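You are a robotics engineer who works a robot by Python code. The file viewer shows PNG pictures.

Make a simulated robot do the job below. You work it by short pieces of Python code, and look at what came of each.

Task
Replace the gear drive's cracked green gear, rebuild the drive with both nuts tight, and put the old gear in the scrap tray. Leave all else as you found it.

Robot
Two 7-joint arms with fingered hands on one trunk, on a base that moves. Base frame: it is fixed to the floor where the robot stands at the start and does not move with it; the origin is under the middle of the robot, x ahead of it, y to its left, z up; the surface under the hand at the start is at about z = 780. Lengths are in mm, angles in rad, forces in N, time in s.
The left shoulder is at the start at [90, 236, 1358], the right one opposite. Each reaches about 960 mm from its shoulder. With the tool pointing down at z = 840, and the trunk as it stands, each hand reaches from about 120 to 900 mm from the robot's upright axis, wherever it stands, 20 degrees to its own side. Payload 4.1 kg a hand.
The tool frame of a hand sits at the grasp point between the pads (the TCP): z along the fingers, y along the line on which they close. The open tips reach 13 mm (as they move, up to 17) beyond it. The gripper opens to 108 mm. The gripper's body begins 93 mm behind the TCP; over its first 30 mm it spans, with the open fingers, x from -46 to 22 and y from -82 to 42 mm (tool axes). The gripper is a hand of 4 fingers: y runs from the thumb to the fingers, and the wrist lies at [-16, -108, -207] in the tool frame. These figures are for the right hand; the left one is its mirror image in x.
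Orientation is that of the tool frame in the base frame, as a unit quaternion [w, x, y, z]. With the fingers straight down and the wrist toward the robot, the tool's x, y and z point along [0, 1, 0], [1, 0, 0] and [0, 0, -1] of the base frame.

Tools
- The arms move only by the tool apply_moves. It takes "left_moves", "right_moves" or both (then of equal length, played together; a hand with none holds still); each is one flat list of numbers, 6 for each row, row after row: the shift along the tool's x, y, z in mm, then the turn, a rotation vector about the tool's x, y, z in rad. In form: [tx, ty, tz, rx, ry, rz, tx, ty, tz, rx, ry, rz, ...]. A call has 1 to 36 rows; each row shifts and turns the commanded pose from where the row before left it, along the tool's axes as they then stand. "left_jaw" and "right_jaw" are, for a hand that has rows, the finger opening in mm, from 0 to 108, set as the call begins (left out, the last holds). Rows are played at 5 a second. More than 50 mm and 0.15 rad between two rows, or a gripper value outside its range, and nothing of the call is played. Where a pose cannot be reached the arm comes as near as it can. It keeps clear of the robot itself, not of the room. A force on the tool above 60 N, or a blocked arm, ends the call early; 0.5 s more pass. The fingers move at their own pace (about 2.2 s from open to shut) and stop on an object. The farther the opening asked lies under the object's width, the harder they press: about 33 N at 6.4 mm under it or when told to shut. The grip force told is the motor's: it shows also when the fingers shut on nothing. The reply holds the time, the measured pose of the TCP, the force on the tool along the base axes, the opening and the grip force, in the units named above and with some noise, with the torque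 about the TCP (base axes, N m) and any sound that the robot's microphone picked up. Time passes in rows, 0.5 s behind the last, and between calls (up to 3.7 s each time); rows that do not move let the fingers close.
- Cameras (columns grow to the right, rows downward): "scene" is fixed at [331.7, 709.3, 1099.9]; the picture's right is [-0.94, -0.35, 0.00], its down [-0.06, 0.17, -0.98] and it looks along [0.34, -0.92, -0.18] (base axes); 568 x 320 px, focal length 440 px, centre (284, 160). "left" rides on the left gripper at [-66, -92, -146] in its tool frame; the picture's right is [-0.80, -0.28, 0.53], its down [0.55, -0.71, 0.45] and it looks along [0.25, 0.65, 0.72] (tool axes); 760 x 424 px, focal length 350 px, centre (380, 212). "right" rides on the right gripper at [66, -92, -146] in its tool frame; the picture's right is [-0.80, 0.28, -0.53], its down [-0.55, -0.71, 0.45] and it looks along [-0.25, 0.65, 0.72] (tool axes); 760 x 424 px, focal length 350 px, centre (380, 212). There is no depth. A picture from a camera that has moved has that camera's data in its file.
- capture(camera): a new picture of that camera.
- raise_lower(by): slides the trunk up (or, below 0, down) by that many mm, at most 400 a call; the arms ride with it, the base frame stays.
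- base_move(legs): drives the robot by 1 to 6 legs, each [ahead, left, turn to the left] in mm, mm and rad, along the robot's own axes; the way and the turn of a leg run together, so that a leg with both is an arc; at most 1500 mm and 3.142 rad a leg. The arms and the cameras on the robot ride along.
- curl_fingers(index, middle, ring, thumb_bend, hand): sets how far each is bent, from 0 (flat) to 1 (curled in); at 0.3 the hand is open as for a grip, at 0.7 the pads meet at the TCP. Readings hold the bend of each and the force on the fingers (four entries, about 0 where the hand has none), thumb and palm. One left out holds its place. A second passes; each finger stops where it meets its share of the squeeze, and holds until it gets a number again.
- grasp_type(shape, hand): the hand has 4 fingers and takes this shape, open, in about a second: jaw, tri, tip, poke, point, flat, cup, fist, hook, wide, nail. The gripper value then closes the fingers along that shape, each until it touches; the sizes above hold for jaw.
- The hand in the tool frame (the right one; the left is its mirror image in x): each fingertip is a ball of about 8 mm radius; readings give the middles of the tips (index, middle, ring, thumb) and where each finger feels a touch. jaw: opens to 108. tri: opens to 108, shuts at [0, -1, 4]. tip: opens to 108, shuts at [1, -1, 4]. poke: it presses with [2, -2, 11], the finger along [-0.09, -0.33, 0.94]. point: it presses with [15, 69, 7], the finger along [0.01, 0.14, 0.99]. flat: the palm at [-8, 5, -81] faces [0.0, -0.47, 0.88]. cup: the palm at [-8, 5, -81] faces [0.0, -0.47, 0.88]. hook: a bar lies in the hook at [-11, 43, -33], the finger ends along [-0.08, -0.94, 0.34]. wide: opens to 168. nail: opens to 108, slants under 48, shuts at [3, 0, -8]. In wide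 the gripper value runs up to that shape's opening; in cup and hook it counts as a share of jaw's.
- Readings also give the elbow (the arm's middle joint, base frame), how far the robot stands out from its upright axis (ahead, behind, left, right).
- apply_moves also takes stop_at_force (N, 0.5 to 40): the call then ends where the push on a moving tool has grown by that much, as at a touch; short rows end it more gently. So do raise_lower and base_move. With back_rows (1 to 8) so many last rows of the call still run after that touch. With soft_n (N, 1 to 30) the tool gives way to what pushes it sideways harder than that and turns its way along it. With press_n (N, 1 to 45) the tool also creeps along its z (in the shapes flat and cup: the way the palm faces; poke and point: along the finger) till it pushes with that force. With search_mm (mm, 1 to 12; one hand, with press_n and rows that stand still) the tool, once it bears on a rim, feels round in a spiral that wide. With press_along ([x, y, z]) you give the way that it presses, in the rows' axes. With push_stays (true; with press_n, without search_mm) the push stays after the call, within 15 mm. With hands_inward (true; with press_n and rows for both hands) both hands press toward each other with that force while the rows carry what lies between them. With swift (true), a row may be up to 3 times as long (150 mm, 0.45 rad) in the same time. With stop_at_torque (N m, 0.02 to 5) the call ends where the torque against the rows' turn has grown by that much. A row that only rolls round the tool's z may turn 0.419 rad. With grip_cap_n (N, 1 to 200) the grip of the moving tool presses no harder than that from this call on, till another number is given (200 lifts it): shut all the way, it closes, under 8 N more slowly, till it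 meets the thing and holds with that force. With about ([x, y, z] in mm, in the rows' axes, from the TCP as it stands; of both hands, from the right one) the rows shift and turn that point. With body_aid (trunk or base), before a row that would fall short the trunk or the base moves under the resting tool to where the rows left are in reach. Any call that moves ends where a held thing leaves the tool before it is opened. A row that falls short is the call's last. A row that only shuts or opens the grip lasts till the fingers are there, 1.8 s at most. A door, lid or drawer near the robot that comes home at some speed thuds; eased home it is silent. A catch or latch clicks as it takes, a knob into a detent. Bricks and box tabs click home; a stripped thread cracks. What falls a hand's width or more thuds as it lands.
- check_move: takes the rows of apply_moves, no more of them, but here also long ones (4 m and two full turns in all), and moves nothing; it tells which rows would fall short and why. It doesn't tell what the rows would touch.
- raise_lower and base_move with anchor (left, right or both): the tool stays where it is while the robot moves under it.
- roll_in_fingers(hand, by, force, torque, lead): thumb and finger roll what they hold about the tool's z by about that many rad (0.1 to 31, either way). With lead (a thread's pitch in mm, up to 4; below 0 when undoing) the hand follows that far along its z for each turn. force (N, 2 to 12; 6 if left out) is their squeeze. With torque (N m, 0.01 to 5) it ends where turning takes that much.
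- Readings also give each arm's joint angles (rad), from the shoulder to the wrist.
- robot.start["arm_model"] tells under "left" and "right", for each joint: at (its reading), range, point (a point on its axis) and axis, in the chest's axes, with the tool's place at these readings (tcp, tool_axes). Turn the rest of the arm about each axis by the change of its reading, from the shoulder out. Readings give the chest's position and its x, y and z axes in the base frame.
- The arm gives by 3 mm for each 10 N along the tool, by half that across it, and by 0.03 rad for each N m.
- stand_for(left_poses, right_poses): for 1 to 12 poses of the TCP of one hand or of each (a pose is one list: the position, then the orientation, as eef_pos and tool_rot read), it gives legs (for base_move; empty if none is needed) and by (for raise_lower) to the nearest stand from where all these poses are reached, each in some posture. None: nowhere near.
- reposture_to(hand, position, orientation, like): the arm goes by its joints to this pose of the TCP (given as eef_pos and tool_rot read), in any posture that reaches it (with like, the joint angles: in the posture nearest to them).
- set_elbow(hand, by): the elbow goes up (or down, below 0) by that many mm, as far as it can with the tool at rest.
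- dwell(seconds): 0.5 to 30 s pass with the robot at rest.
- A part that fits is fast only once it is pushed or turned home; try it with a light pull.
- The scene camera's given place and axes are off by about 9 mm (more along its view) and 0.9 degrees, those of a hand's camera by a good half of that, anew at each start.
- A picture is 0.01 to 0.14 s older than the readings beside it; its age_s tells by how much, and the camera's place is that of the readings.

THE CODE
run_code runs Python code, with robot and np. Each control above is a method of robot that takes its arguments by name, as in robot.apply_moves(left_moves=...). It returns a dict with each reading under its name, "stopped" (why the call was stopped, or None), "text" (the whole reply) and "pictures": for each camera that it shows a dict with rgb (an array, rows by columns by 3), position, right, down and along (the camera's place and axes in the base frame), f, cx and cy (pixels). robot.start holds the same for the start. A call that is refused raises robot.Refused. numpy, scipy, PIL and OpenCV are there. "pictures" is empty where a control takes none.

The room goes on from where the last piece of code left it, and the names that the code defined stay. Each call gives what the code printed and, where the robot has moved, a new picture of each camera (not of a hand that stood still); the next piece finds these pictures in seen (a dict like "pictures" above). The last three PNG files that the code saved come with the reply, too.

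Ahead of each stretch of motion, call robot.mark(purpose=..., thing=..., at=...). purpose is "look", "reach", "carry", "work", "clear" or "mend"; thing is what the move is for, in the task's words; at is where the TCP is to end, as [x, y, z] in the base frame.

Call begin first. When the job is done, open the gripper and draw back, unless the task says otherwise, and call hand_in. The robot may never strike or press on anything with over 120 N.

Request:
begin()

```text
The code runs in /workdir/runs/start0.
time: 0.0
left_eef_pos: [675.6, -5.1, 1030.7]
left_tool_rot: [-0.001, 0.707, 0.707, 0.0]
left_wrist_force: [-0.4, 0.3, -0.3]
left_torque: [0.01, 0.01, -0.03]
left_width: 107.5
left_grip_force: 0.0
left_shape: jaw
left_bend: [0.3, 0.3, 0.3, 0.3]
left_finger forces: [0.1, 0.1, 0.0, 0.0, 0.0, 0.0]
left_fingertips: [[-9.6, 61.1, 3.2], [9.6, 61.1, 3.5], [28.0, 62.1, 0.3], [6.4, -61.5, 1.7]]
left_joint angles: [1.138, 0.518, -1.292, 1.765, 0.572, -1.449, 1.503]
left_elbow: [439.4, 331.6, 1233.0]
right_eef_pos: [424.5, -525.5, 1059.2]
right_tool_rot: [-0.001, 0.707, 0.707, 0.0]
right_wrist_force: [0.3, -0.6, -0.2]
right_torque: [0.03, 0.04, 0.02]
right_width: 107.8
right_grip_force: 0.0
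right_shape: jaw
right_bend: [0.3, 0.3, 0.3, 0.3]
right_finger forces: [0.0, 0.0, 0.0, 0.1, 0.1, 0.0]
right_fingertips: [[9.5, 61.3, 3.8], [-9.9, 61.6, 4.2], [-28.9, 61.8, -0.1], [-6.7, -60.7, 1.6]]
right_joint angles: [-0.138, 0.679, 0.51, 2.321, 0.853, -1.656, 0.124]
right_elbow: [46.7, -488.9, 1058.9]
trunk travel left (down, up): [-853.0, 87.0]
robot x, y, heading: [-0.7, -1.1, -0.003]
stands out: [756.0, 289.0, 387.0, 581.0]
chest position: [4.2, -1.7, 1346.6]
chest axes: [[1.0, 0.0, -0.0032], [0.0, 1.0, 0.0016], [0.0032, -0.0016, 1.0]]
at 0 s; pictures: scene, right, left
```

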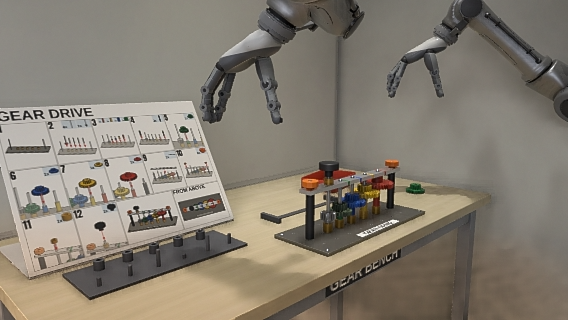

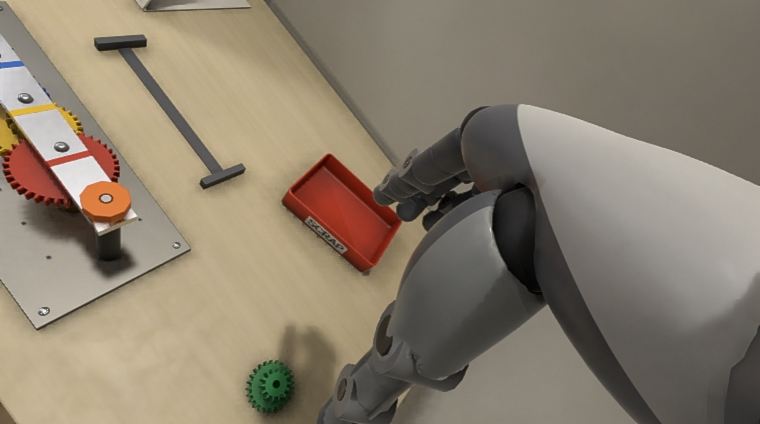

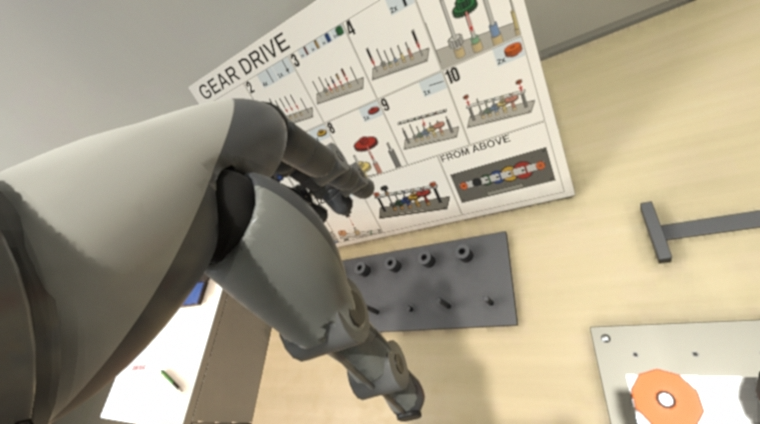

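```python
from PIL import Image
import cv2, os
print(robot.start.keys())
P=robot.start['pictures']
for k,v in P.items():
    print(k,{a:(b if a!='rgb' else b.shape) for a,b in v.items()})
def crop(img,box,s,name):
    im=Image.fromarray(img).crop(box)
    im=im.resize((int(im.width*s),int(im.height*s)),Image.BICUBIC)
    im.save(name)
crop(P['scene']['rgb'],(260,140,440,270),7,'a.png')
crop(P['scene']['rgb'],(0,90,260,310),5,'b.png')
crop(P['left']['rgb'],(180,0,600,260),3.3,'c.png')
print(robot.start['arm_model'])
print(os.listdir('.'))
```

```text
dict_keys(['stopped', 'text', 'time', 'left_eef_pos', 'left_tool_rot', 'left_wrist_force', 'left_torque', 'left_width', 'left_grip_force', 'left_shape', 'left_bend', 'left_finger forces', 'left_fingertips', 'left_joint angles', 'left_elbow', 'right_eef_pos', 'right_tool_rot', 'right_wrist_force', 'right_torque', 'right_width', 'right_grip_force', 'right_shape', 'right_bend', 'right_finger forces', 'right_fingertips', 'right_joint angles', 'right_elbow', 'trunk travel left (down, up)', 'robot x, y, heading', 'stands out', 'chest position', 'chest axes', 'pictures', 'arm_model'])
scene {'position': array([ 331.7,  709.3, 1099.9]), 'right': array([-0.9386, -0.3451,  0.    ]), 'down': array([-0.0631,  0.1716, -0.9831]), 'along': array([ 0.3393, -0.9227, -0.1828]), 'f': 439.6, 'cx': 284.0, 'cy': 160.0, 'age_s': 0.05, 'rgb': (320, 568, 3)}
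right {'position': array([ 332.2, -459.3, 1205. ]), 'right': array([ 0.2835, -0.7985,  0.531 ]), 'down': array([-0.7063, -0.5484, -0.4476]), 'along': array([ 0.6487, -0.2481, -0.7195]), 'f': 350.2, 'cx': 380.0, 'cy': 212.0, 'age_s': 0.033, 'rgb': (424, 760, 3)}
left {'position': array([ 582.8,  -69.8, 1176.8]), 'right': array([-0.2844, -0.7969, -0.5329]), 'down': array([-0.7059,  0.5502, -0.4461]), 'along': array([ 0.6487,  0.2494, -0.719 ]), 'f': 350.2, 'cx': 380.0, 'cy': 212.0, 'age_s': 0.047, 'rgb': (424, 760, 3)}
{'left': {'at': [1.13813, 0.51889, -1.29102, 1.76418, 0.57177, -1.44775, 1.50203], 'range': [[-1.15192, 2.96706], [-0.40143, 2.56563], [-2.56563, 2.56563], [0.03491, 2.51327], [-2.86234, 2.86234], [-2.00713, 2.00713], [-3.00197, 3.00197]], 'point': [[65.6, 167.8, 0.3], [85.3, 237.6, 12.3], [187.2, 275.3, -25.0], [434.7, 333.4, -115.7], [477.7, 233.2, -132.2], [558.4, 15.5, -105.0], [591.8, 15.5, -148.8]], 'axis': [[0.001, -0.9558, -0.294], [0.4165, -0.2669, 0.8691], [-0.8873, -0.3279, 0.3245], [-0.3455, 0.0064, -0.9384], [-0.1294, 0.9901, 0.0544], [-0.7935, -0.0705, -0.6045], [-0.606, 0.001, 0.7954]], 'slides': [False, False, False, False, False, False, False], 'tcp': [667.8, -1.0, -311.4], 'tool_axes': [[-0.0007, 1.0, -0.0019], [1.0, 0.0007, 0.0053], [0.0053, -0.0019, -1.0]]}, 'right': {'at': [-0.13736, 0.67946, 0.51016, 2.32129, 0.85329, -1.65597, 0.12305], 'range': [[-1.15192, 2.96706], [-0.40143, 2.56563], [-2.56563, 2.56563], [0.03491, 2.51327], [-2.86234, 2.86234], [-2.00713, 2.00713], [-3.00197, 3.00197]], 'point': [[65.6, -163.6, 0.8], [62.7, -237.1, 1.1], [48.3, -309.1, -87.3], [42.9, -490.2, -287.2], [136.8, -500.6, -230.4], [308.2, -537.4, -75.7], [341.5, -537.5, -119.4]], 'axis': [[-0.001, -0.9549, 0.297], [-0.991, 0.0407, 0.1275], [-0.1247, -0.6269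, -0.769], [-0.4414, -0.6591, 0.6089], [0.7349, 0.1238, 0.6668], [0.0977, -0.9923, 0.0766], [0.6061, -0.0017, -0.7954]], 'slides': [False, False, False, False, False, False, False], 'tcp': [417.5, -521.7, -282.1], 'tool_axes': [[0.0, 1.0, -0.0022], [1.0, 0.0, 0.0054], [0.0054, -0.0022, -1.0]]}}
['now.json', '.link', '.new', 'a.png', '.mark', 'c.png', '.shown', 'printed.txt', 'pics', 'b.png']
at 0 s; pictures: a.png, b.png, c.png
```

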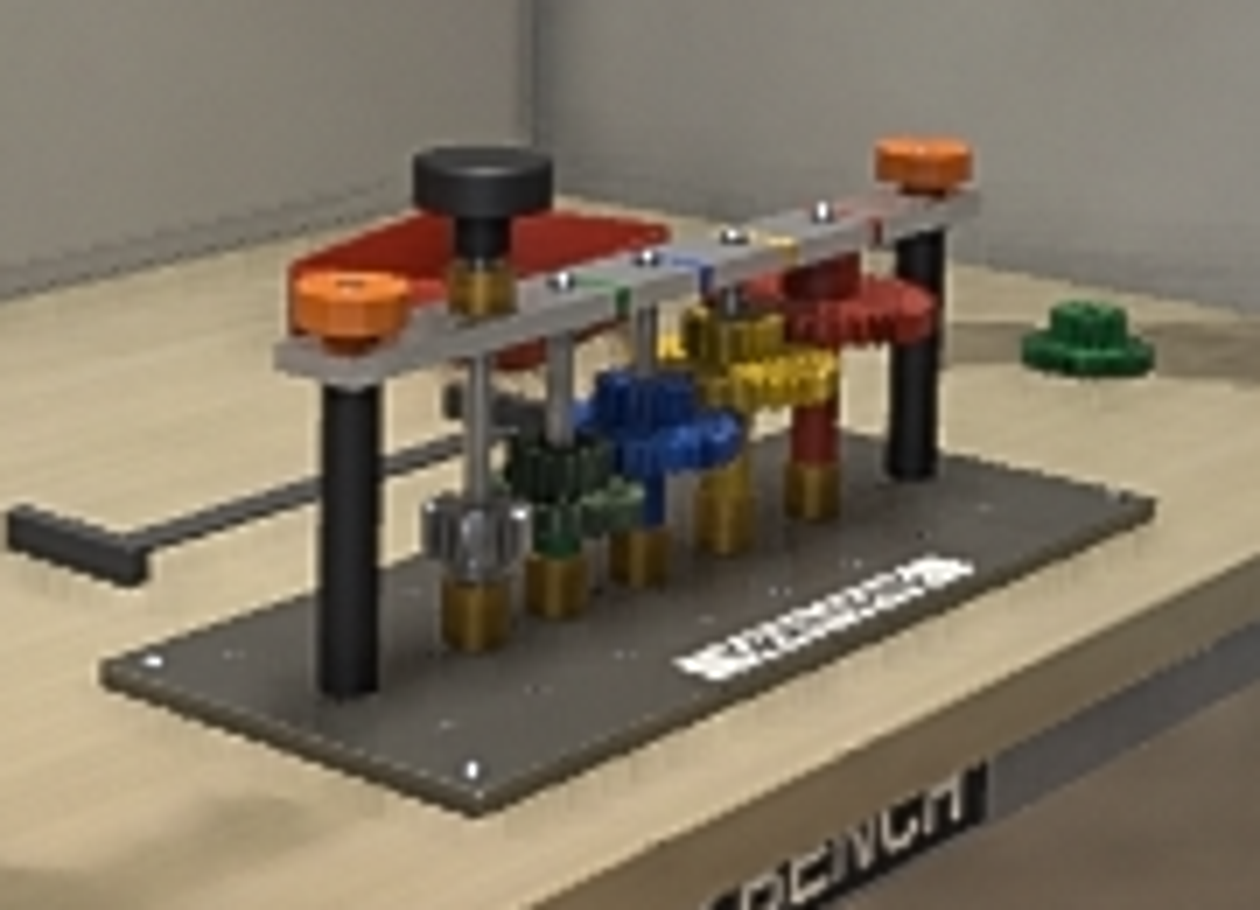

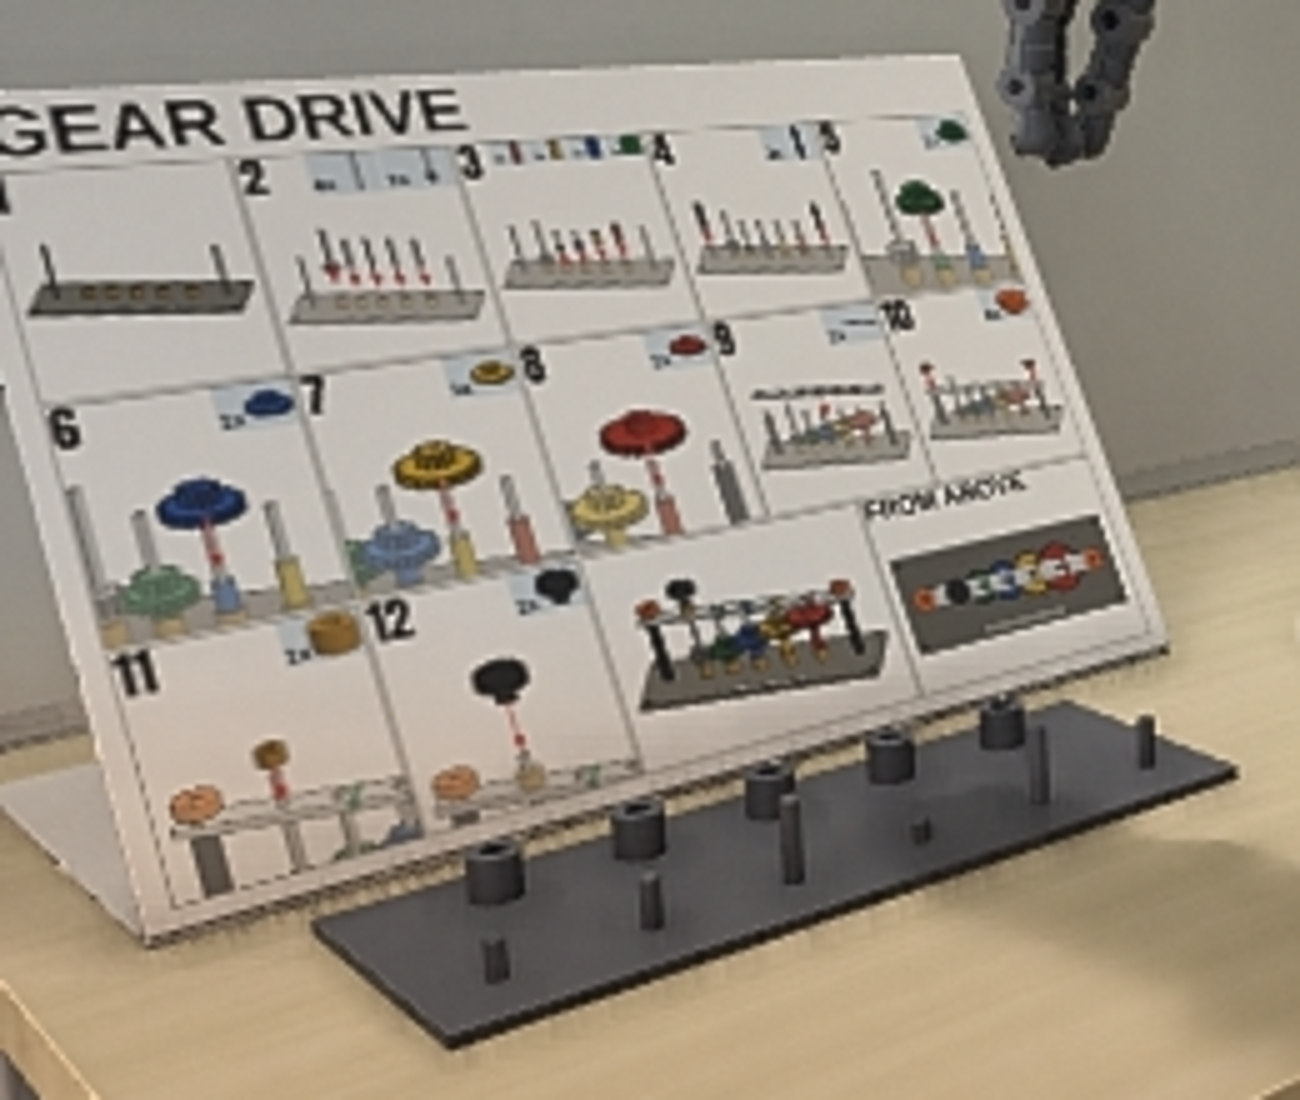

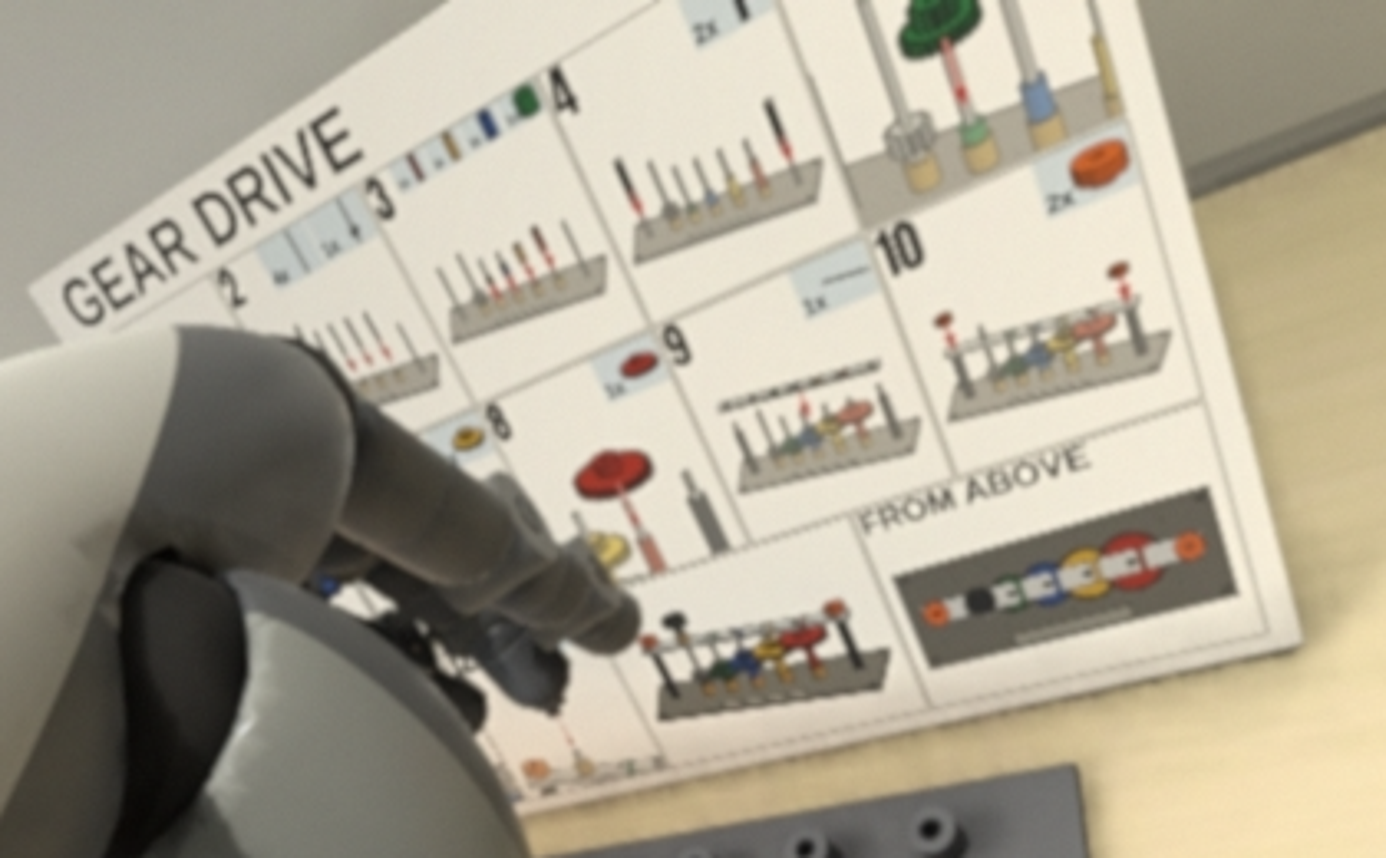

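```python
def cap(cam,n=1):
    ims=[]
    for i in range(n):
        r=robot.capture(camera=cam)
        p=r['pictures'][cam]
        ims.append(p['rgb'].astype(float))
    p=dict(p); p['rgb']=np.clip(np.mean(ims,0)+.5,0,255).astype(np.uint8)
    p['t']=r.get('time')
    return p
S0=cap('scene',6); R0=cap('right',4); L0=cap('left',4)
print(S0['t'],L0['t'])
crop(S0['rgb'],(260,140,440,270),7,'a.png')
crop(R0['rgb'],(0,0,260,340),4,'b.png')
crop(L0['rgb'],(330,180,760,424),3.3,'c.png')
```

```text
None None
at 0 s; pictures: a.png, b.png, c.png
```

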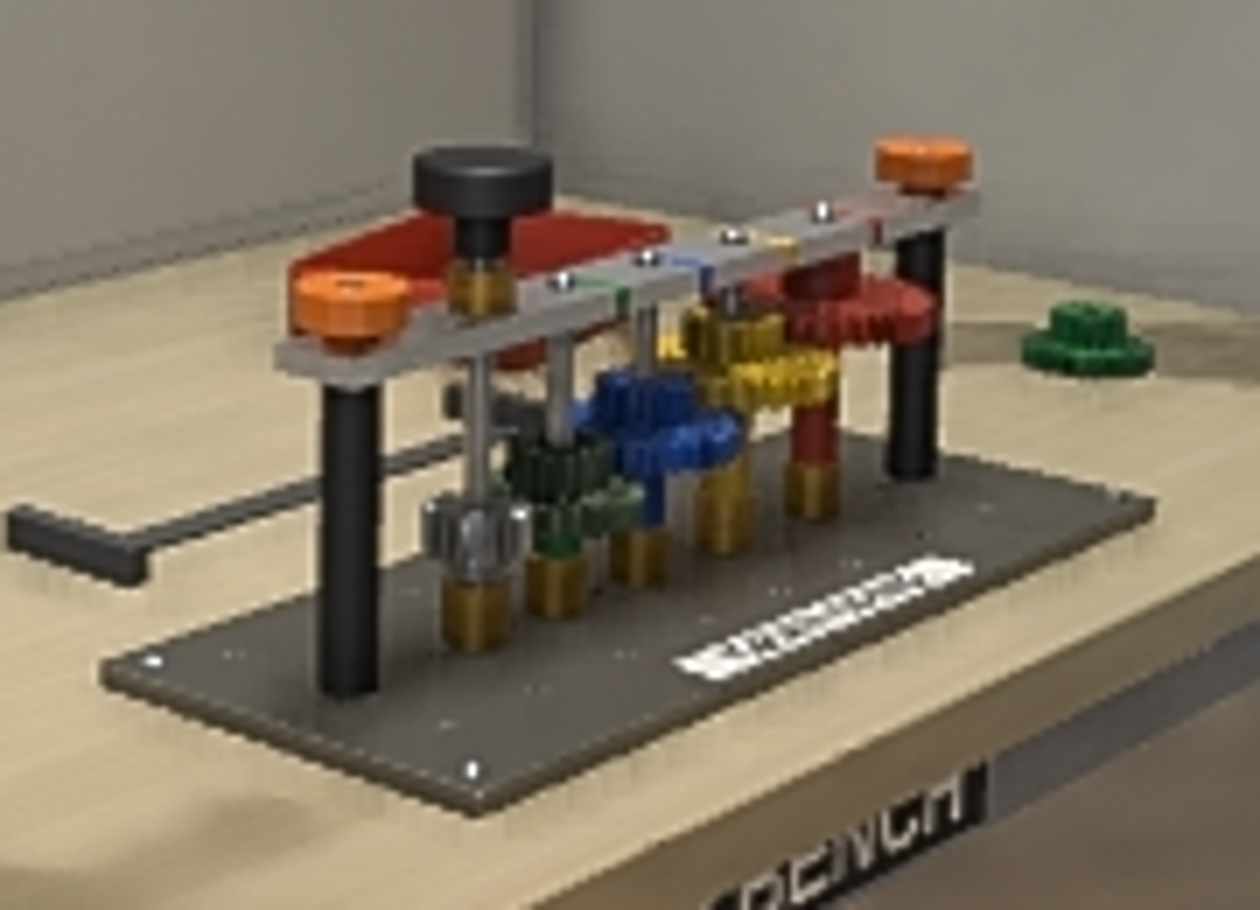

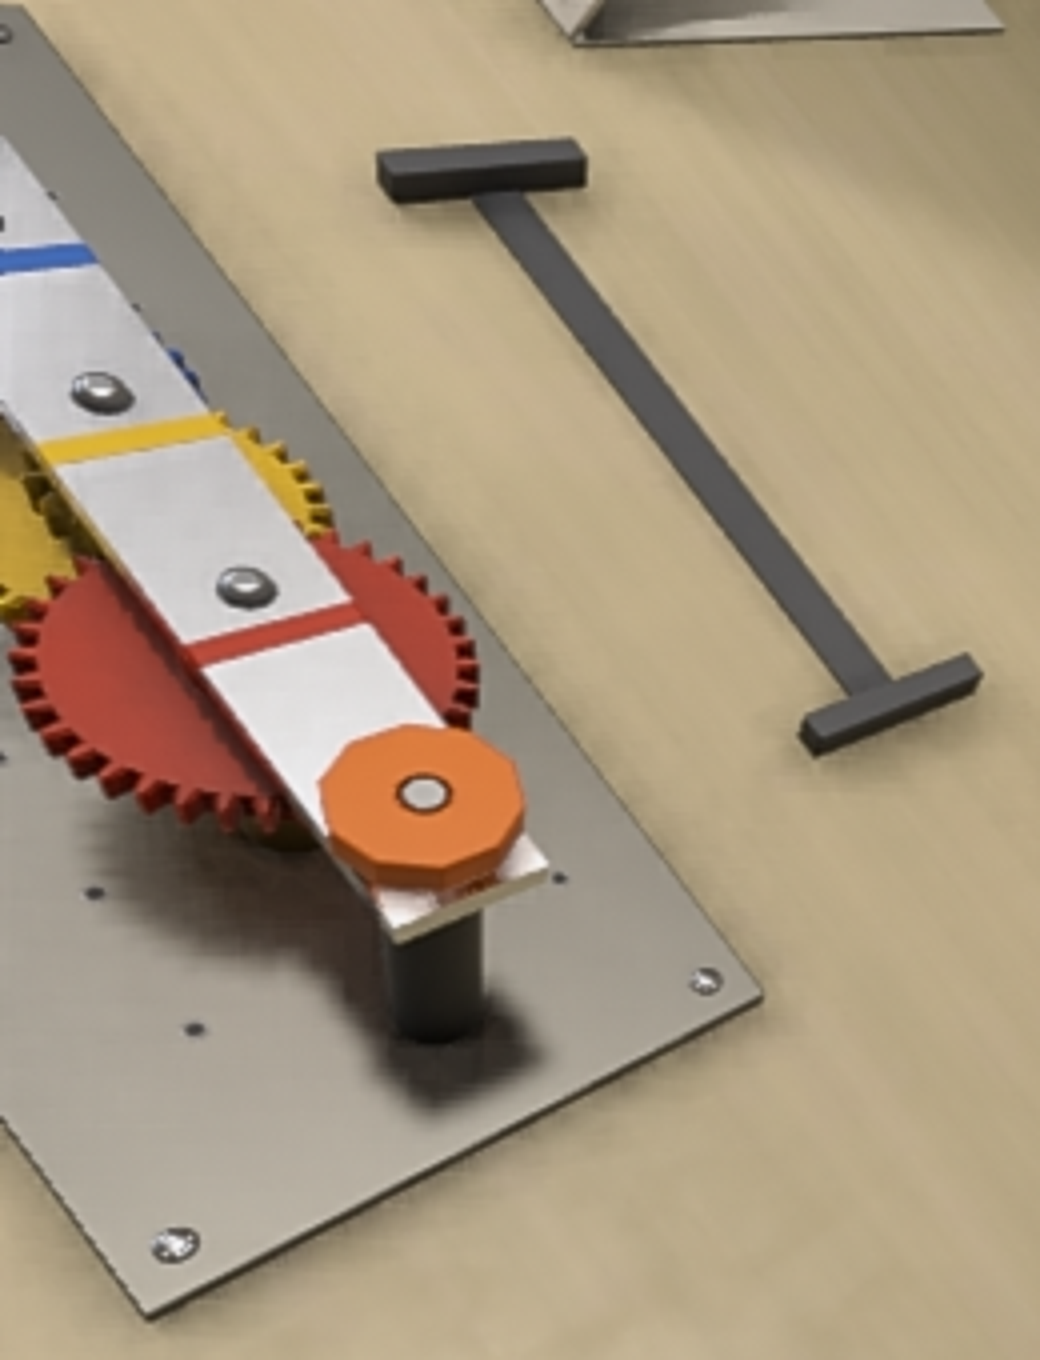

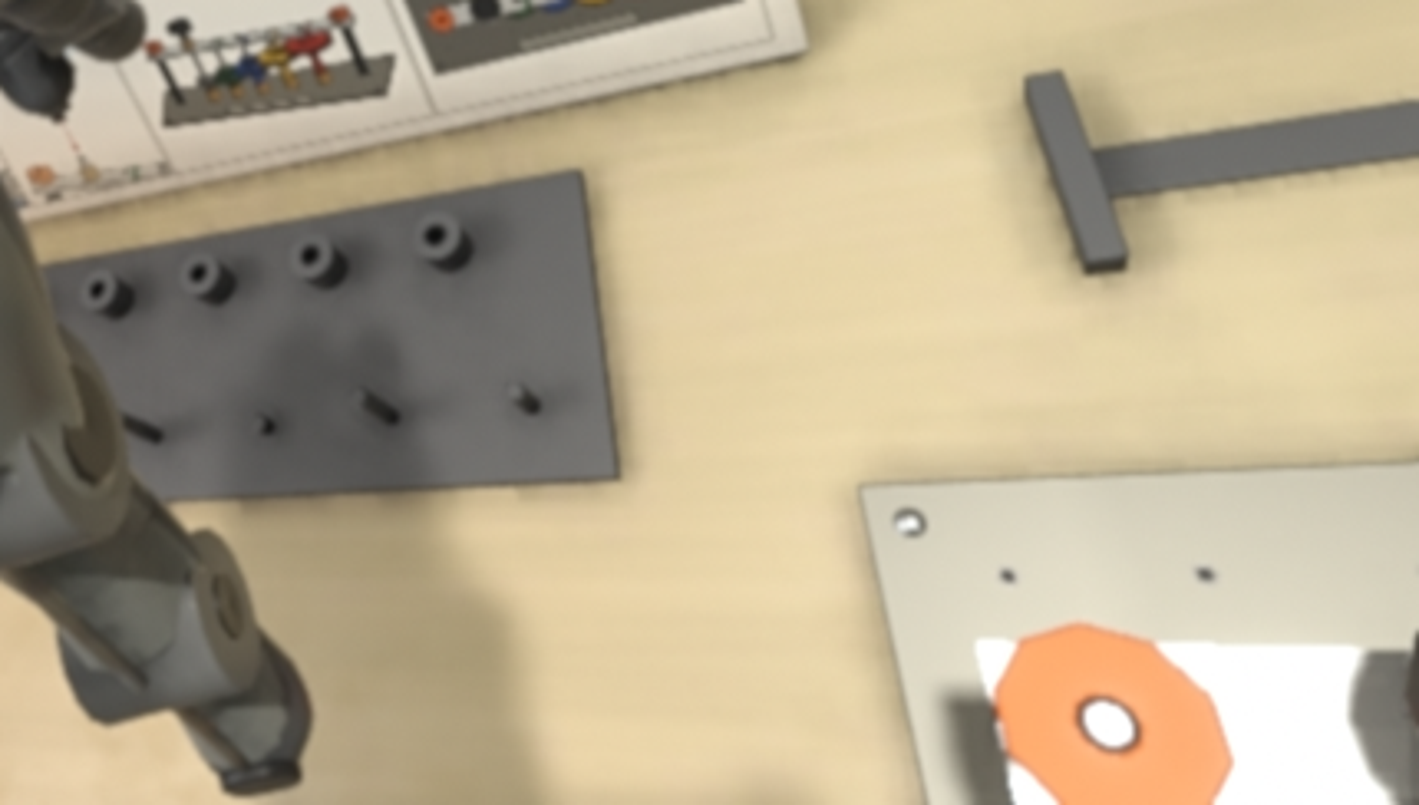

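```python
from scipy.spatial.transform import Rotation as Rot
from scipy.optimize import least_squares
np.set_printoptions(precision=1,suppress=True,linewidth=150)
def ray(p,u,v):
    d=p['along']+p['right']*(u-p['cx'])/p['f']+p['down']*(v-p['cy'])/p['f']
    return p['position'],d/np.linalg.norm(d)
def onz(p,u,v,z):
    o,d=ray(p,u,v); return o+d*(z-o[2])/d[2]
def proj(p,X):
    X=np.asarray(X,float)-p['position']
    z=X@p['along']
    return np.stack([p['cx']+p['f']*(X@p['right'])/z,p['cy']+p['f']*(X@p['down'])/z],-1)
def tri(obs):
    A=np.zeros((3,3));b=np.zeros(3)
    for p,u,v in obs:
        o,d=ray(p,u,v);M=np.eye(3)-np.outer(d,d);A+=M;b+=M@o
    X=np.linalg.solve(A,b)
    return X,[np.round(proj(p,X)-[u,v],1) for p,u,v in obs]
sa=lambda X,Y:(S0,260+X/7,140+Y/7)
sb=lambda X,Y:(S0,X/5,90+Y/5)
rb=lambda X,Y:(R0,X/4,Y/4)
lc=lambda X,Y:(L0,330+X/3.3,180+Y/3.3)
pts={'nutR top':[sa(924,144),rb(424,793)],
'nutL top':[sa(351,283),lc(1108,724)],
'red shaft':[sa(822,207),rb(245,582)],
'yel shaft':[sa(733,234),rb(100,387)],
'plate far left':[sa(101,663),lc(861,486),rb(20,5)],
'plate near right':[sa(1154,500),rb(148,1311)],
'rack far right':[sb(1068,703),lc(581,171)],
'rack near right':[sb(1237,768),lc(618,476)],
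'sock1':[sb(1001,706),lc(435,235)],
'sock2':[sb(889,738),lc(311,256)],
'sock3':[sb(768,771),lc(199,274)],
'sock4':[sb(637,808),lc(97,291)],
'peg1 top':[sb(1146,717),lc(517,391)],
'peg2 top':[sb(1037,728),lc(361,394)],
'peg3 top':[sb(921,820),lc(262,420)],
'green top':[sa(1089,308),(R0,276,384)],
'restL a':[sa(10,513),lc(1025,78),rb(575,138)],
}
for k,o in pts.items(): print(k,*tri(o))
```

```text
nutR top [ 449.6 -353.7  907. ] [array([-1.4, -0.7]), array([-3.2,  3.9])]
nutL top [581.8 -93.3 903.2] [array([-4.6, -0.1]), array([17.6, 14.8])]
red shaft [ 474.9 -297.9  893.9] [array([-1.2, -0.6]), array([-2.6,  3. ])]
yel shaft [ 495.9 -251.8  892.7] [array([-1.1, -0.7]), array([-2.4,  2.8])]
plate far left [650.7 -82.5 789.7] [array([-3.3, -1.6]), array([ 5.3, 13.9]), array([8.5, 1.9])]
plate near right [ 368.9 -353.4  788. ] [array([-2. , -0.4]), array([-4.8,  5. ])]
rack far right [786.9 -74.7 784.4] [array([-3.2, -1.6]), array([5.2, 4.2])]
rack near right [688.8 -30.9 783.5] [array([-4.1, -1.2]), array([6.6, 6.1])]
sock1 [785.9 -20.1 801.8] [array([-3.3, -1.8]), array([4.9, 4.2])]
sock2 [807.1  25.3 801.4] [array([-2.9, -1.8]), array([3.9, 3.4])]
sock3 [828.3  70.8 801.7] [array([-2.6, -1.8]), array([3.3, 2.9])]
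sock4 [849.  116.8 802. ] [array([-2.5, -1.9]), array([2.9, 2.5])]
peg1 top [720.7 -18.9 804.9] [array([-3.5, -1.4]), array([5.6, 5. ])]
peg2 top [742.4  26.3 813.9] [array([-3.5, -1.8]), array([5. , 4.6])]
peg3 top [764.   71.4 791.9] [array([-3.3, -1.8]), array([4.1, 3.8])]
green top [ 405.8 -561.2  805.4] [array([-2. , -0.5]), array([-2.8,  5.5])]
restL a [ 726.5 -189.5  796.7] [array([-3.5, -2. ]), array([ 6.9, 10.7]), array([3.7, 0.7])]
at 0 s; pictures: none, as the robot has not moved
```

```python
def q2R(q): return Rot.from_quat([q[1],q[2],q[3],q[0]]).as_matrix()
def R2q(R):
    q=Rot.from_matrix(R).as_quat(); return np.array([q[3],q[0],q[1],q[2]])
S0['cam']='scene';R0['cam']='right';L0['cam']='left'
OFF={'scene':np.zeros(6),'left':np.zeros(6),'right':np.zeros(6)}
def corr(p,off=None):
    o=OFF[p['cam']] if off is None else off
    C=np.stack([p['right'],p['down'],p['along']],1)
    U,_,Vt=np.linalg.svd(C);C=U@Vt
    C2=C@Rot.from_rotvec(o[3:]).as_matrix()
    q=dict(p);q['position']=p['position']+C@o[:3];q['right'],q['down'],q['along']=C2.T
    return q
def zoom(p,box,s,name,marks=None,step=10,gain=1.0,gamma=1.0):
    x0,y0,x1,y1=box
    a=p['rgb'].astype(float)/255
    a=(np.clip(a*gain,0,1)**gamma*255).astype(np.uint8)
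    im=np.array(Image.fromarray(a).crop(box).resize((int((x1-x0)*s),int((y1-y0)*s)),Image.BICUBIC))
    for x in range(int(np.ceil(x0/step))*step,x1,step):
        X=int((x-x0)*s);cv2.line(im,(X,0),(X,8),(255,0,255),1);cv2.putText(im,str(x),(X+2,20),0,0.4,(255,0,255),1)
    for y in range(int(np.ceil(y0/step))*step,y1,step):
        Y=int((y-y0)*s);cv2.line(im,(0,Y),(8,Y),(255,0,255),1);cv2.putText(im,str(y),(10,Y+4),0,0.4,(255,0,255),1)
    if marks is not None:
        for m in marks:
            m=np.atleast_2d(m)
            P_=((m-[x0,y0])*s-0.5)
            if len(P_)==1: cv2.drawMarker(im,tuple(int(round(t)) for t in P_[0]),(0,255,255),cv2.MARKER_CROSS,10,1)
            else: cv2.polylines(im,[np.round(P_*16).astype(np.int32)],False,(0,255,255),1,cv2.LINE_AA,4)
    Image.fromarray(im).save(name)
pts.pop('restL a')
names=list(pts)
X0=np.array([tri(pts[k])[0] for k in names])
cams=['scene','left','right']
def res(x):
    off={c:x[6*i:6*i+6] for i,c in enumerate(cams)}
    X=x[18:].reshape(-1,3);D=dict(zip(names,X));r=[]
    for k in names:
        for p,u,v in pts[k]: r+=list((proj(corr(p,off[p['cam']]),D[k])-[u,v])/0.5)
    for c in cams:
        s=1 if c=='scene' else .55
        r+=list(off[c][:3]/(s*np.array([5,5,8])))+list(off[c][3:]/(s*0.01))
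    for a,b in [('nutR top','nutL top'),('red shaft','yel shaft'),('plate far left','plate near right'),('rack far right','rack near right'),('sock1','sock4'),('sock1','sock2'),('sock1','sock3')]:
        r.append((D[a][2]-D[b][2])/0.3)
    return np.array(r)
s=least_squares(res,np.r_[np.zeros(18),X0.ravel()],x_scale='jac')
for i,c in enumerate(cams): OFF[c]=s.x[6*i:6*i+6]; print(c,OFF[c][:3],np.degrees(OFF[c][3:]))
for k,X in zip(names,s.x[18:].reshape(-1,3)): print(k,X,[np.round(proj(corr(p),X)-[u,v],1) for p,u,v in pts[k]])
zoom(S0,(295,150,365,245),12,'a.png',gamma=0.7)
zoom(S0,(340,150,430,235),12,'b.png',gamma=0.7)
zoom(R0,(220,140,420,424),4,'c.png',step=20)
```

```text
scene [-3.4  2.2  4.2] [ 0.1 -0.5 -0. ]
left [-0.4  4.3 -4.8] [-0.3 -0.   0.2]
right [ 3.3 -1.4  4.5] [-0.2  0.4  0.1]
nutR top [ 460.5 -357.6  903.6] [array([0.2, 0.1]), array([ 0. , -0.1])]
nutL top [583.2 -88.2 903.6] [array([-0.2,  0. ]), array([0., 0.])]
red shaft [ 486.1 -301.3  889.8] [array([0.1, 0.4]), array([ 0., -0.])]
yel shaft [ 506.9 -255.4  889.8] [array([ 0.2, -0.2]), array([ 0. , -0.1])]
plate far left [656.  -83.  785.7] [array([ 0., -0.]), array([-0.1,  0.1]), array([0.1, 0.1])]
plate near right [ 379.9 -358.4  785.6] [array([-0.4, -0.2]), array([-0.1,  0.1])]
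rack far right [788.5 -69.2 782.9] [array([ 0.2, -0.1]), array([-0.1, -0. ])]
rack near right [689.6 -24.9 782.9] [array([-0.2,  0.1]), array([0.1, 0. ])]
sock1 [787.4 -13.9 800.3] [array([-0.1, -0.2]), array([0. , 0.1])]
sock2 [808.   32.  800.3] [array([ 0.2, -0.2]), array([-0.1, -0. ])]
sock3 [828.8  78.  800.3] [array([0.2, 0.1]), array([-0.1, -0.1])]
sock4 [849.4 124.4 800.4] [array([-0.1,  0.3]), array([ 0.1, -0. ])]
peg1 top [721.4 -12.9 803.8] [array([0.2, 0.1]), array([-0.1, -0.1])]
peg2 top [743.2  33.  812.8] [array([-0.2, -0.1]), array([0.1, 0.1])]
peg3 top [764.   78.6 791.2] [array([-0., -0.]), array([0., 0.])]
green top [ 416.9 -567.7  802. ] [array([0., 0.]), array([ 0., -0.])]
at 0 s; pictures: a.png, b.png, c.png
```

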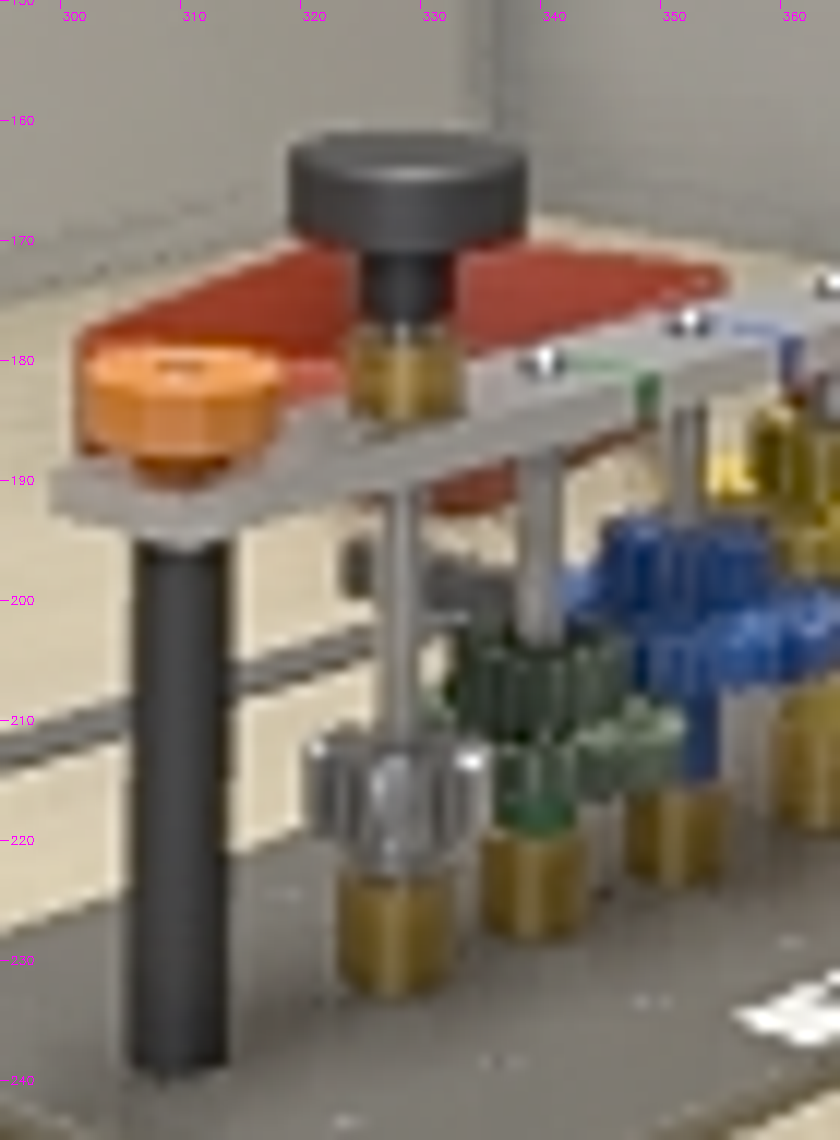

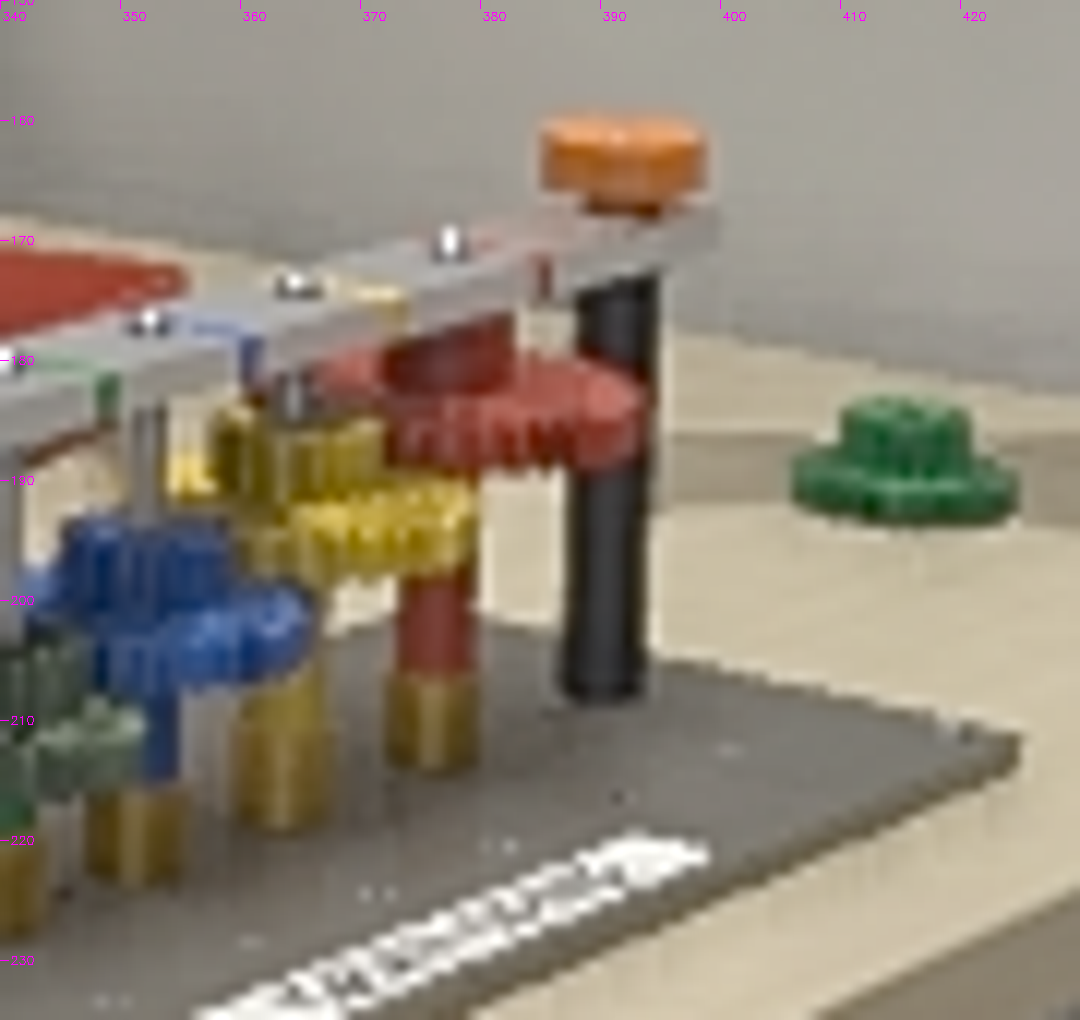

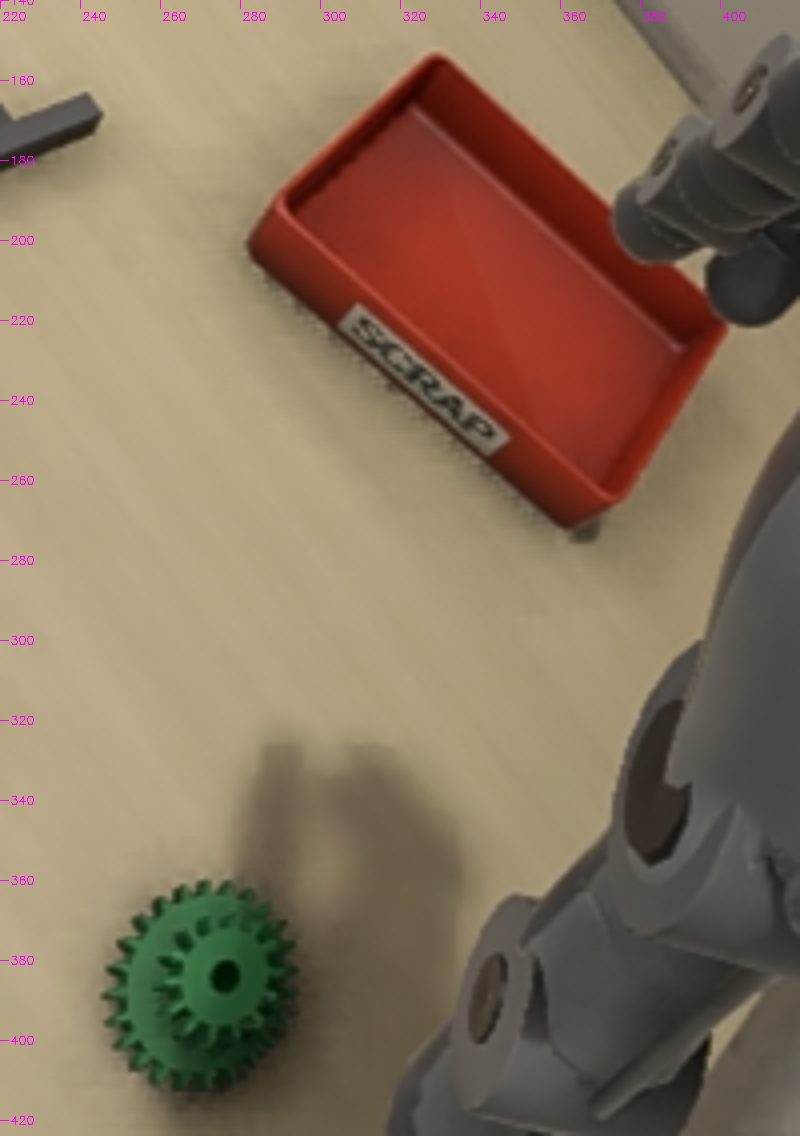

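```python
NL=np.array([583.2,-88.2,0]);NR=np.array([460.5,-357.6,0])
ea=(NR-NL)/np.linalg.norm(NR-NL);eb=np.array([-ea[1],ea[0],0]);ez=np.array([0,0,1.])
print(ea*100,eb*100,np.linalg.norm(NR-NL))
def B(X): X=np.asarray(X)-NL; return np.array([X@ea,X@eb,X[2]])
def W(a,b,z): return NL+a*ea+b*eb+z*ez
Sc=corr(S0)
def onplane(u,v,b=0):
    o,d=ray(Sc,u,v);t=(b-(o-NL)@eb)/(d@eb);return B(o+t*d),t/ Sc['f']*(d@Sc['along'])
for k,(u,v) in {'knob top':(329,163),'knob bottom':(329,169.7),'hub bottom':(328.9,177.3),'spacer bottom':(328.8,184.3),'nutL top':(310.1,180.5),'nutL bot':(310.1,186.6),'nutL hub':(310,189.4),
 'gshaft':(340.3,179.8),'bshaft':(352.3,176.5),'ysh':(364.7,173.4),'rsh':(377.4,169.6),'g top':(340,203.5),'g pin bot':(339.8,210.3),'g bot':(339.6,215),'b top':(352,193.6),'y top':(364.6,185),'red wheel top':(377.2,182),'post base':(309.7,239),'pinion top':(328,211.8)}.items():
    X,sc=onplane(u,v);print(k,X,round(sc,2))
Rc=corr(R0);Lc=corr(L0)
for k,(u,v,z) in {'tray a':(329,154,812),'tray b':(289,190,812),'tray c':(374,265,812),'tray d':(401,221,812),'tray bot b':(283,203,780),'tray bot c':(361,272,780),'green':(276,384,802),
 'restL1':(94.5,38,792),'restL2':(144,35,792),'restR1':(201,181,792),'restR2':(243,164,792),'bar c1':(99,233,888),'bar c2':(137,217,888),'plate c1':(37,328,786),'plate c2':(190.5,248,786),'plate c3':(5,1,786),
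 'nut l':(79.5,197,903.6),'nut r':(131,199,903.6),'red l':(2.5,166,868),'red r':(120,168,868),'g l':(245.5,389,790),'g r':(294,384,790),'gp l':(259.5,384,802),'gp r':(292,384,802)}.items():
    X=onz(Rc,u,v,z);print(k,X,B(X))
for k,X in zip(names,s.x[18:].reshape(-1,3)): print(k,B(X))
for k,(u,v) in {'edge1':(490,197),'edge2':(240,317),'edge3':(330,274),'l':(0,290)}.items(): print(k,B(onz(Sc,u,v,780)))
```

```text
[-41.4 -91.    0. ] [ 91.  -41.4   0. ] 296.02643463042284
knob top [ 57.2   0.  930.3] 2.02
knob bottom [ 57.6   0.  916.4] 2.02
hub bottom [ 57.7  -0.  900.6] 2.03
spacer bottom [ 57.8   0.  886. ] 2.04
nutL top [  0.5   0.  903.4] 1.94
nutL bot [  0.7   0.  891.2] 1.95
nutL hub [  0.5  -0.  885.6] 1.95
gshaft [ 95.4   0.  889.2] 2.1
bshaft [137.2   0.  889.7] 2.16
ysh [183.2  -0.  889.5] 2.23
rsh [233.6   0.  890.8] 2.31
g top [ 96.2   0.  837.7] 2.12
g pin bot [ 96.   -0.  822.7] 2.12
g bot [ 95.7  -0.  812.4] 2.13
b top [137.8  -0.  851.5] 2.18
y top [184.3   0.  862.7] 2.25
red wheel top [234.7  -0.  861.1] 2.33
post base [  0.9   0.  784. ] 1.99
pinion top [ 56.7   0.  828. ] 2.06
tray a [ 731.4 -489.3  812. ] [303.6 301.2 812. ]
tray b [ 631.  -469.2  812. ] [327.  201.4 812. ]
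tray c [ 601.8 -622.9  812. ] [478.9 238.6 812. ]
tray d [ 701.  -641.4  812. ] [454.6 336.5 812. ]
tray bot b [ 629.9 -472.8  780. ] [330.7 202.  780. ]
tray bot c [ 600.8 -620.3  780. ] [476.9 236.6 780. ]
green [ 416.9 -567.7  802. ] [505.3  47.4 802. ]
restL1 [ 679.8 -168.1  792. ] [ 32.6 121.  792. ]
restL2 [ 733.7 -192.9  792. ] [ 32.9 180.3 792. ]
restR1 [ 583.8 -375.7  792. ] [261.4 119.7 792. ]
restR2 [ 640.5 -400.1  792. ] [260.1 181.4 792. ]
bar c1 [ 440.4 -367.6  888. ] [313.5 -14.2 888. ]
bar c2 [ 465.8 -378.7  888. ] [313.   13.6 888. ]
plate c1 [ 379.8 -358.6  786. ] [330.3 -73.  786. ]
plate c2 [ 506.  -414.8  786. ] [329.2  65.2 786. ]
plate c3 [656.  -82.9 786. ] [-35.   64.1 786. ]
nut l [ 451.6 -345.   903.6] [288.2 -13.4 903.6]
nut r [ 469.8 -370.2  903.6] [303.6  13.7 903.6]
red l [ 457.6 -278.5  868. ] [225.3 -35.5 868. ]
red r [ 505.9 -333.8  868. ] [255.5  31.5 868. ]
g l [ 403.1 -543.6  790. ] [489.1  24.9 790. ]
g r [ 426.9 -589.6  790. ] [521.1  65.6 790. ]
gp l [ 410.4 -551.9  802. ] [493.6  34.9 802. ]
gp r [ 423.5 -583.8  802. ] [517.3  60.1 802. ]
nutR top [296.    0.  903.6]
nutL top [  0.1  -0.  903.6]
red shaft [234.1  -0.  889.8]
yel shaft [183.8  -0.1 889.8]
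plate far left [-34.9  64.  785.7]
plate near right [330.1 -73.  785.6]
rack far right [-102.4  179.   782.9]
rack near right [-101.7   70.6  782.9]
sock1 [-152.2  155.   800.3]
sock2 [-202.6  154.7  800.3]
sock3 [-253.1  154.6  800.3]
sock4 [-303.8  154.1  800.4]
peg1 top [-125.8   94.6  803.8]
peg2 top [-176.6   95.3  812.8]
peg3 top [-226.7   95.4  791.2]
green top [505.3  47.4 802. ]
edge1 [ 594.3 -126.8  780. ]
edge2 [-278.1 -123.7  780. ]
edge3 [ -88.  -124.9  780. ]
l [-488.9  196.7  780. ]
at 0 s; pictures: none, as the robot has not moved
```

```python
st=robot.start
def pose(r,h): return np.array(r[h+'_eef_pos'],float),q2R(r[h+'_tool_rot'])
def circ(c,r,n=48,ax=ez):
    ax=np.array(ax,float);ax/=np.linalg.norm(ax)
    u=np.cross(ax,[1,0.01,0.02]);u/=np.linalg.norm(u);v=np.cross(ax,u)
    t=np.linspace(0,2*np.pi,n+1)[:,None]
    return np.asarray(c)+r*(np.cos(t)*u+np.sin(t)*v)
def tipmarks(p,r,h,rad=8):
    T,R=pose(r,h);q=corr(p)
    return [proj(q,circ(T+R@np.array(t),rad,ax=T+R@np.array(t)-q['position'])) for t in r[h+'_fingertips']]
zoom(L0,(300,140,460,424),4,'a.png',tipmarks(L0,st,'left'),step=20,gamma=.7)
zoom(R0,(300,140,460,424),4,'b.png',tipmarks(R0,st,'right'),step=20,gamma=.7)
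zoom(S0,(190,20,300,135),9,'c.png',tipmarks(S0,st,'left'),gamma=.7)
RD=np.stack([-ea,eb,-ez],1);print(RD*100,np.linalg.det(RD))
def ps(a,b,z,R=RD): return list(W(a,b,z))+list(R2q(R))
print(robot.stand_for(left_poses=[ps(57,0,927),ps(0,0,900),ps(148,0,885),ps(148,0,950),ps(-100,-40,795),ps(-230,-20,950)],right_poses=[ps(296,0,900),ps(95,0,832),ps(95,0,940),ps(505,47,797),ps(390,270,830),ps(400,-50,797)])['text'])
```

```text
[[  41.4   91.    -0. ]
 [  91.   -41.4   -0. ]
 [  -0.     0.  -100. ]] 1.0000000000000002
legs: []
by: -200.0
at 0 s; pictures: scene, a.png, b.png, c.png
```

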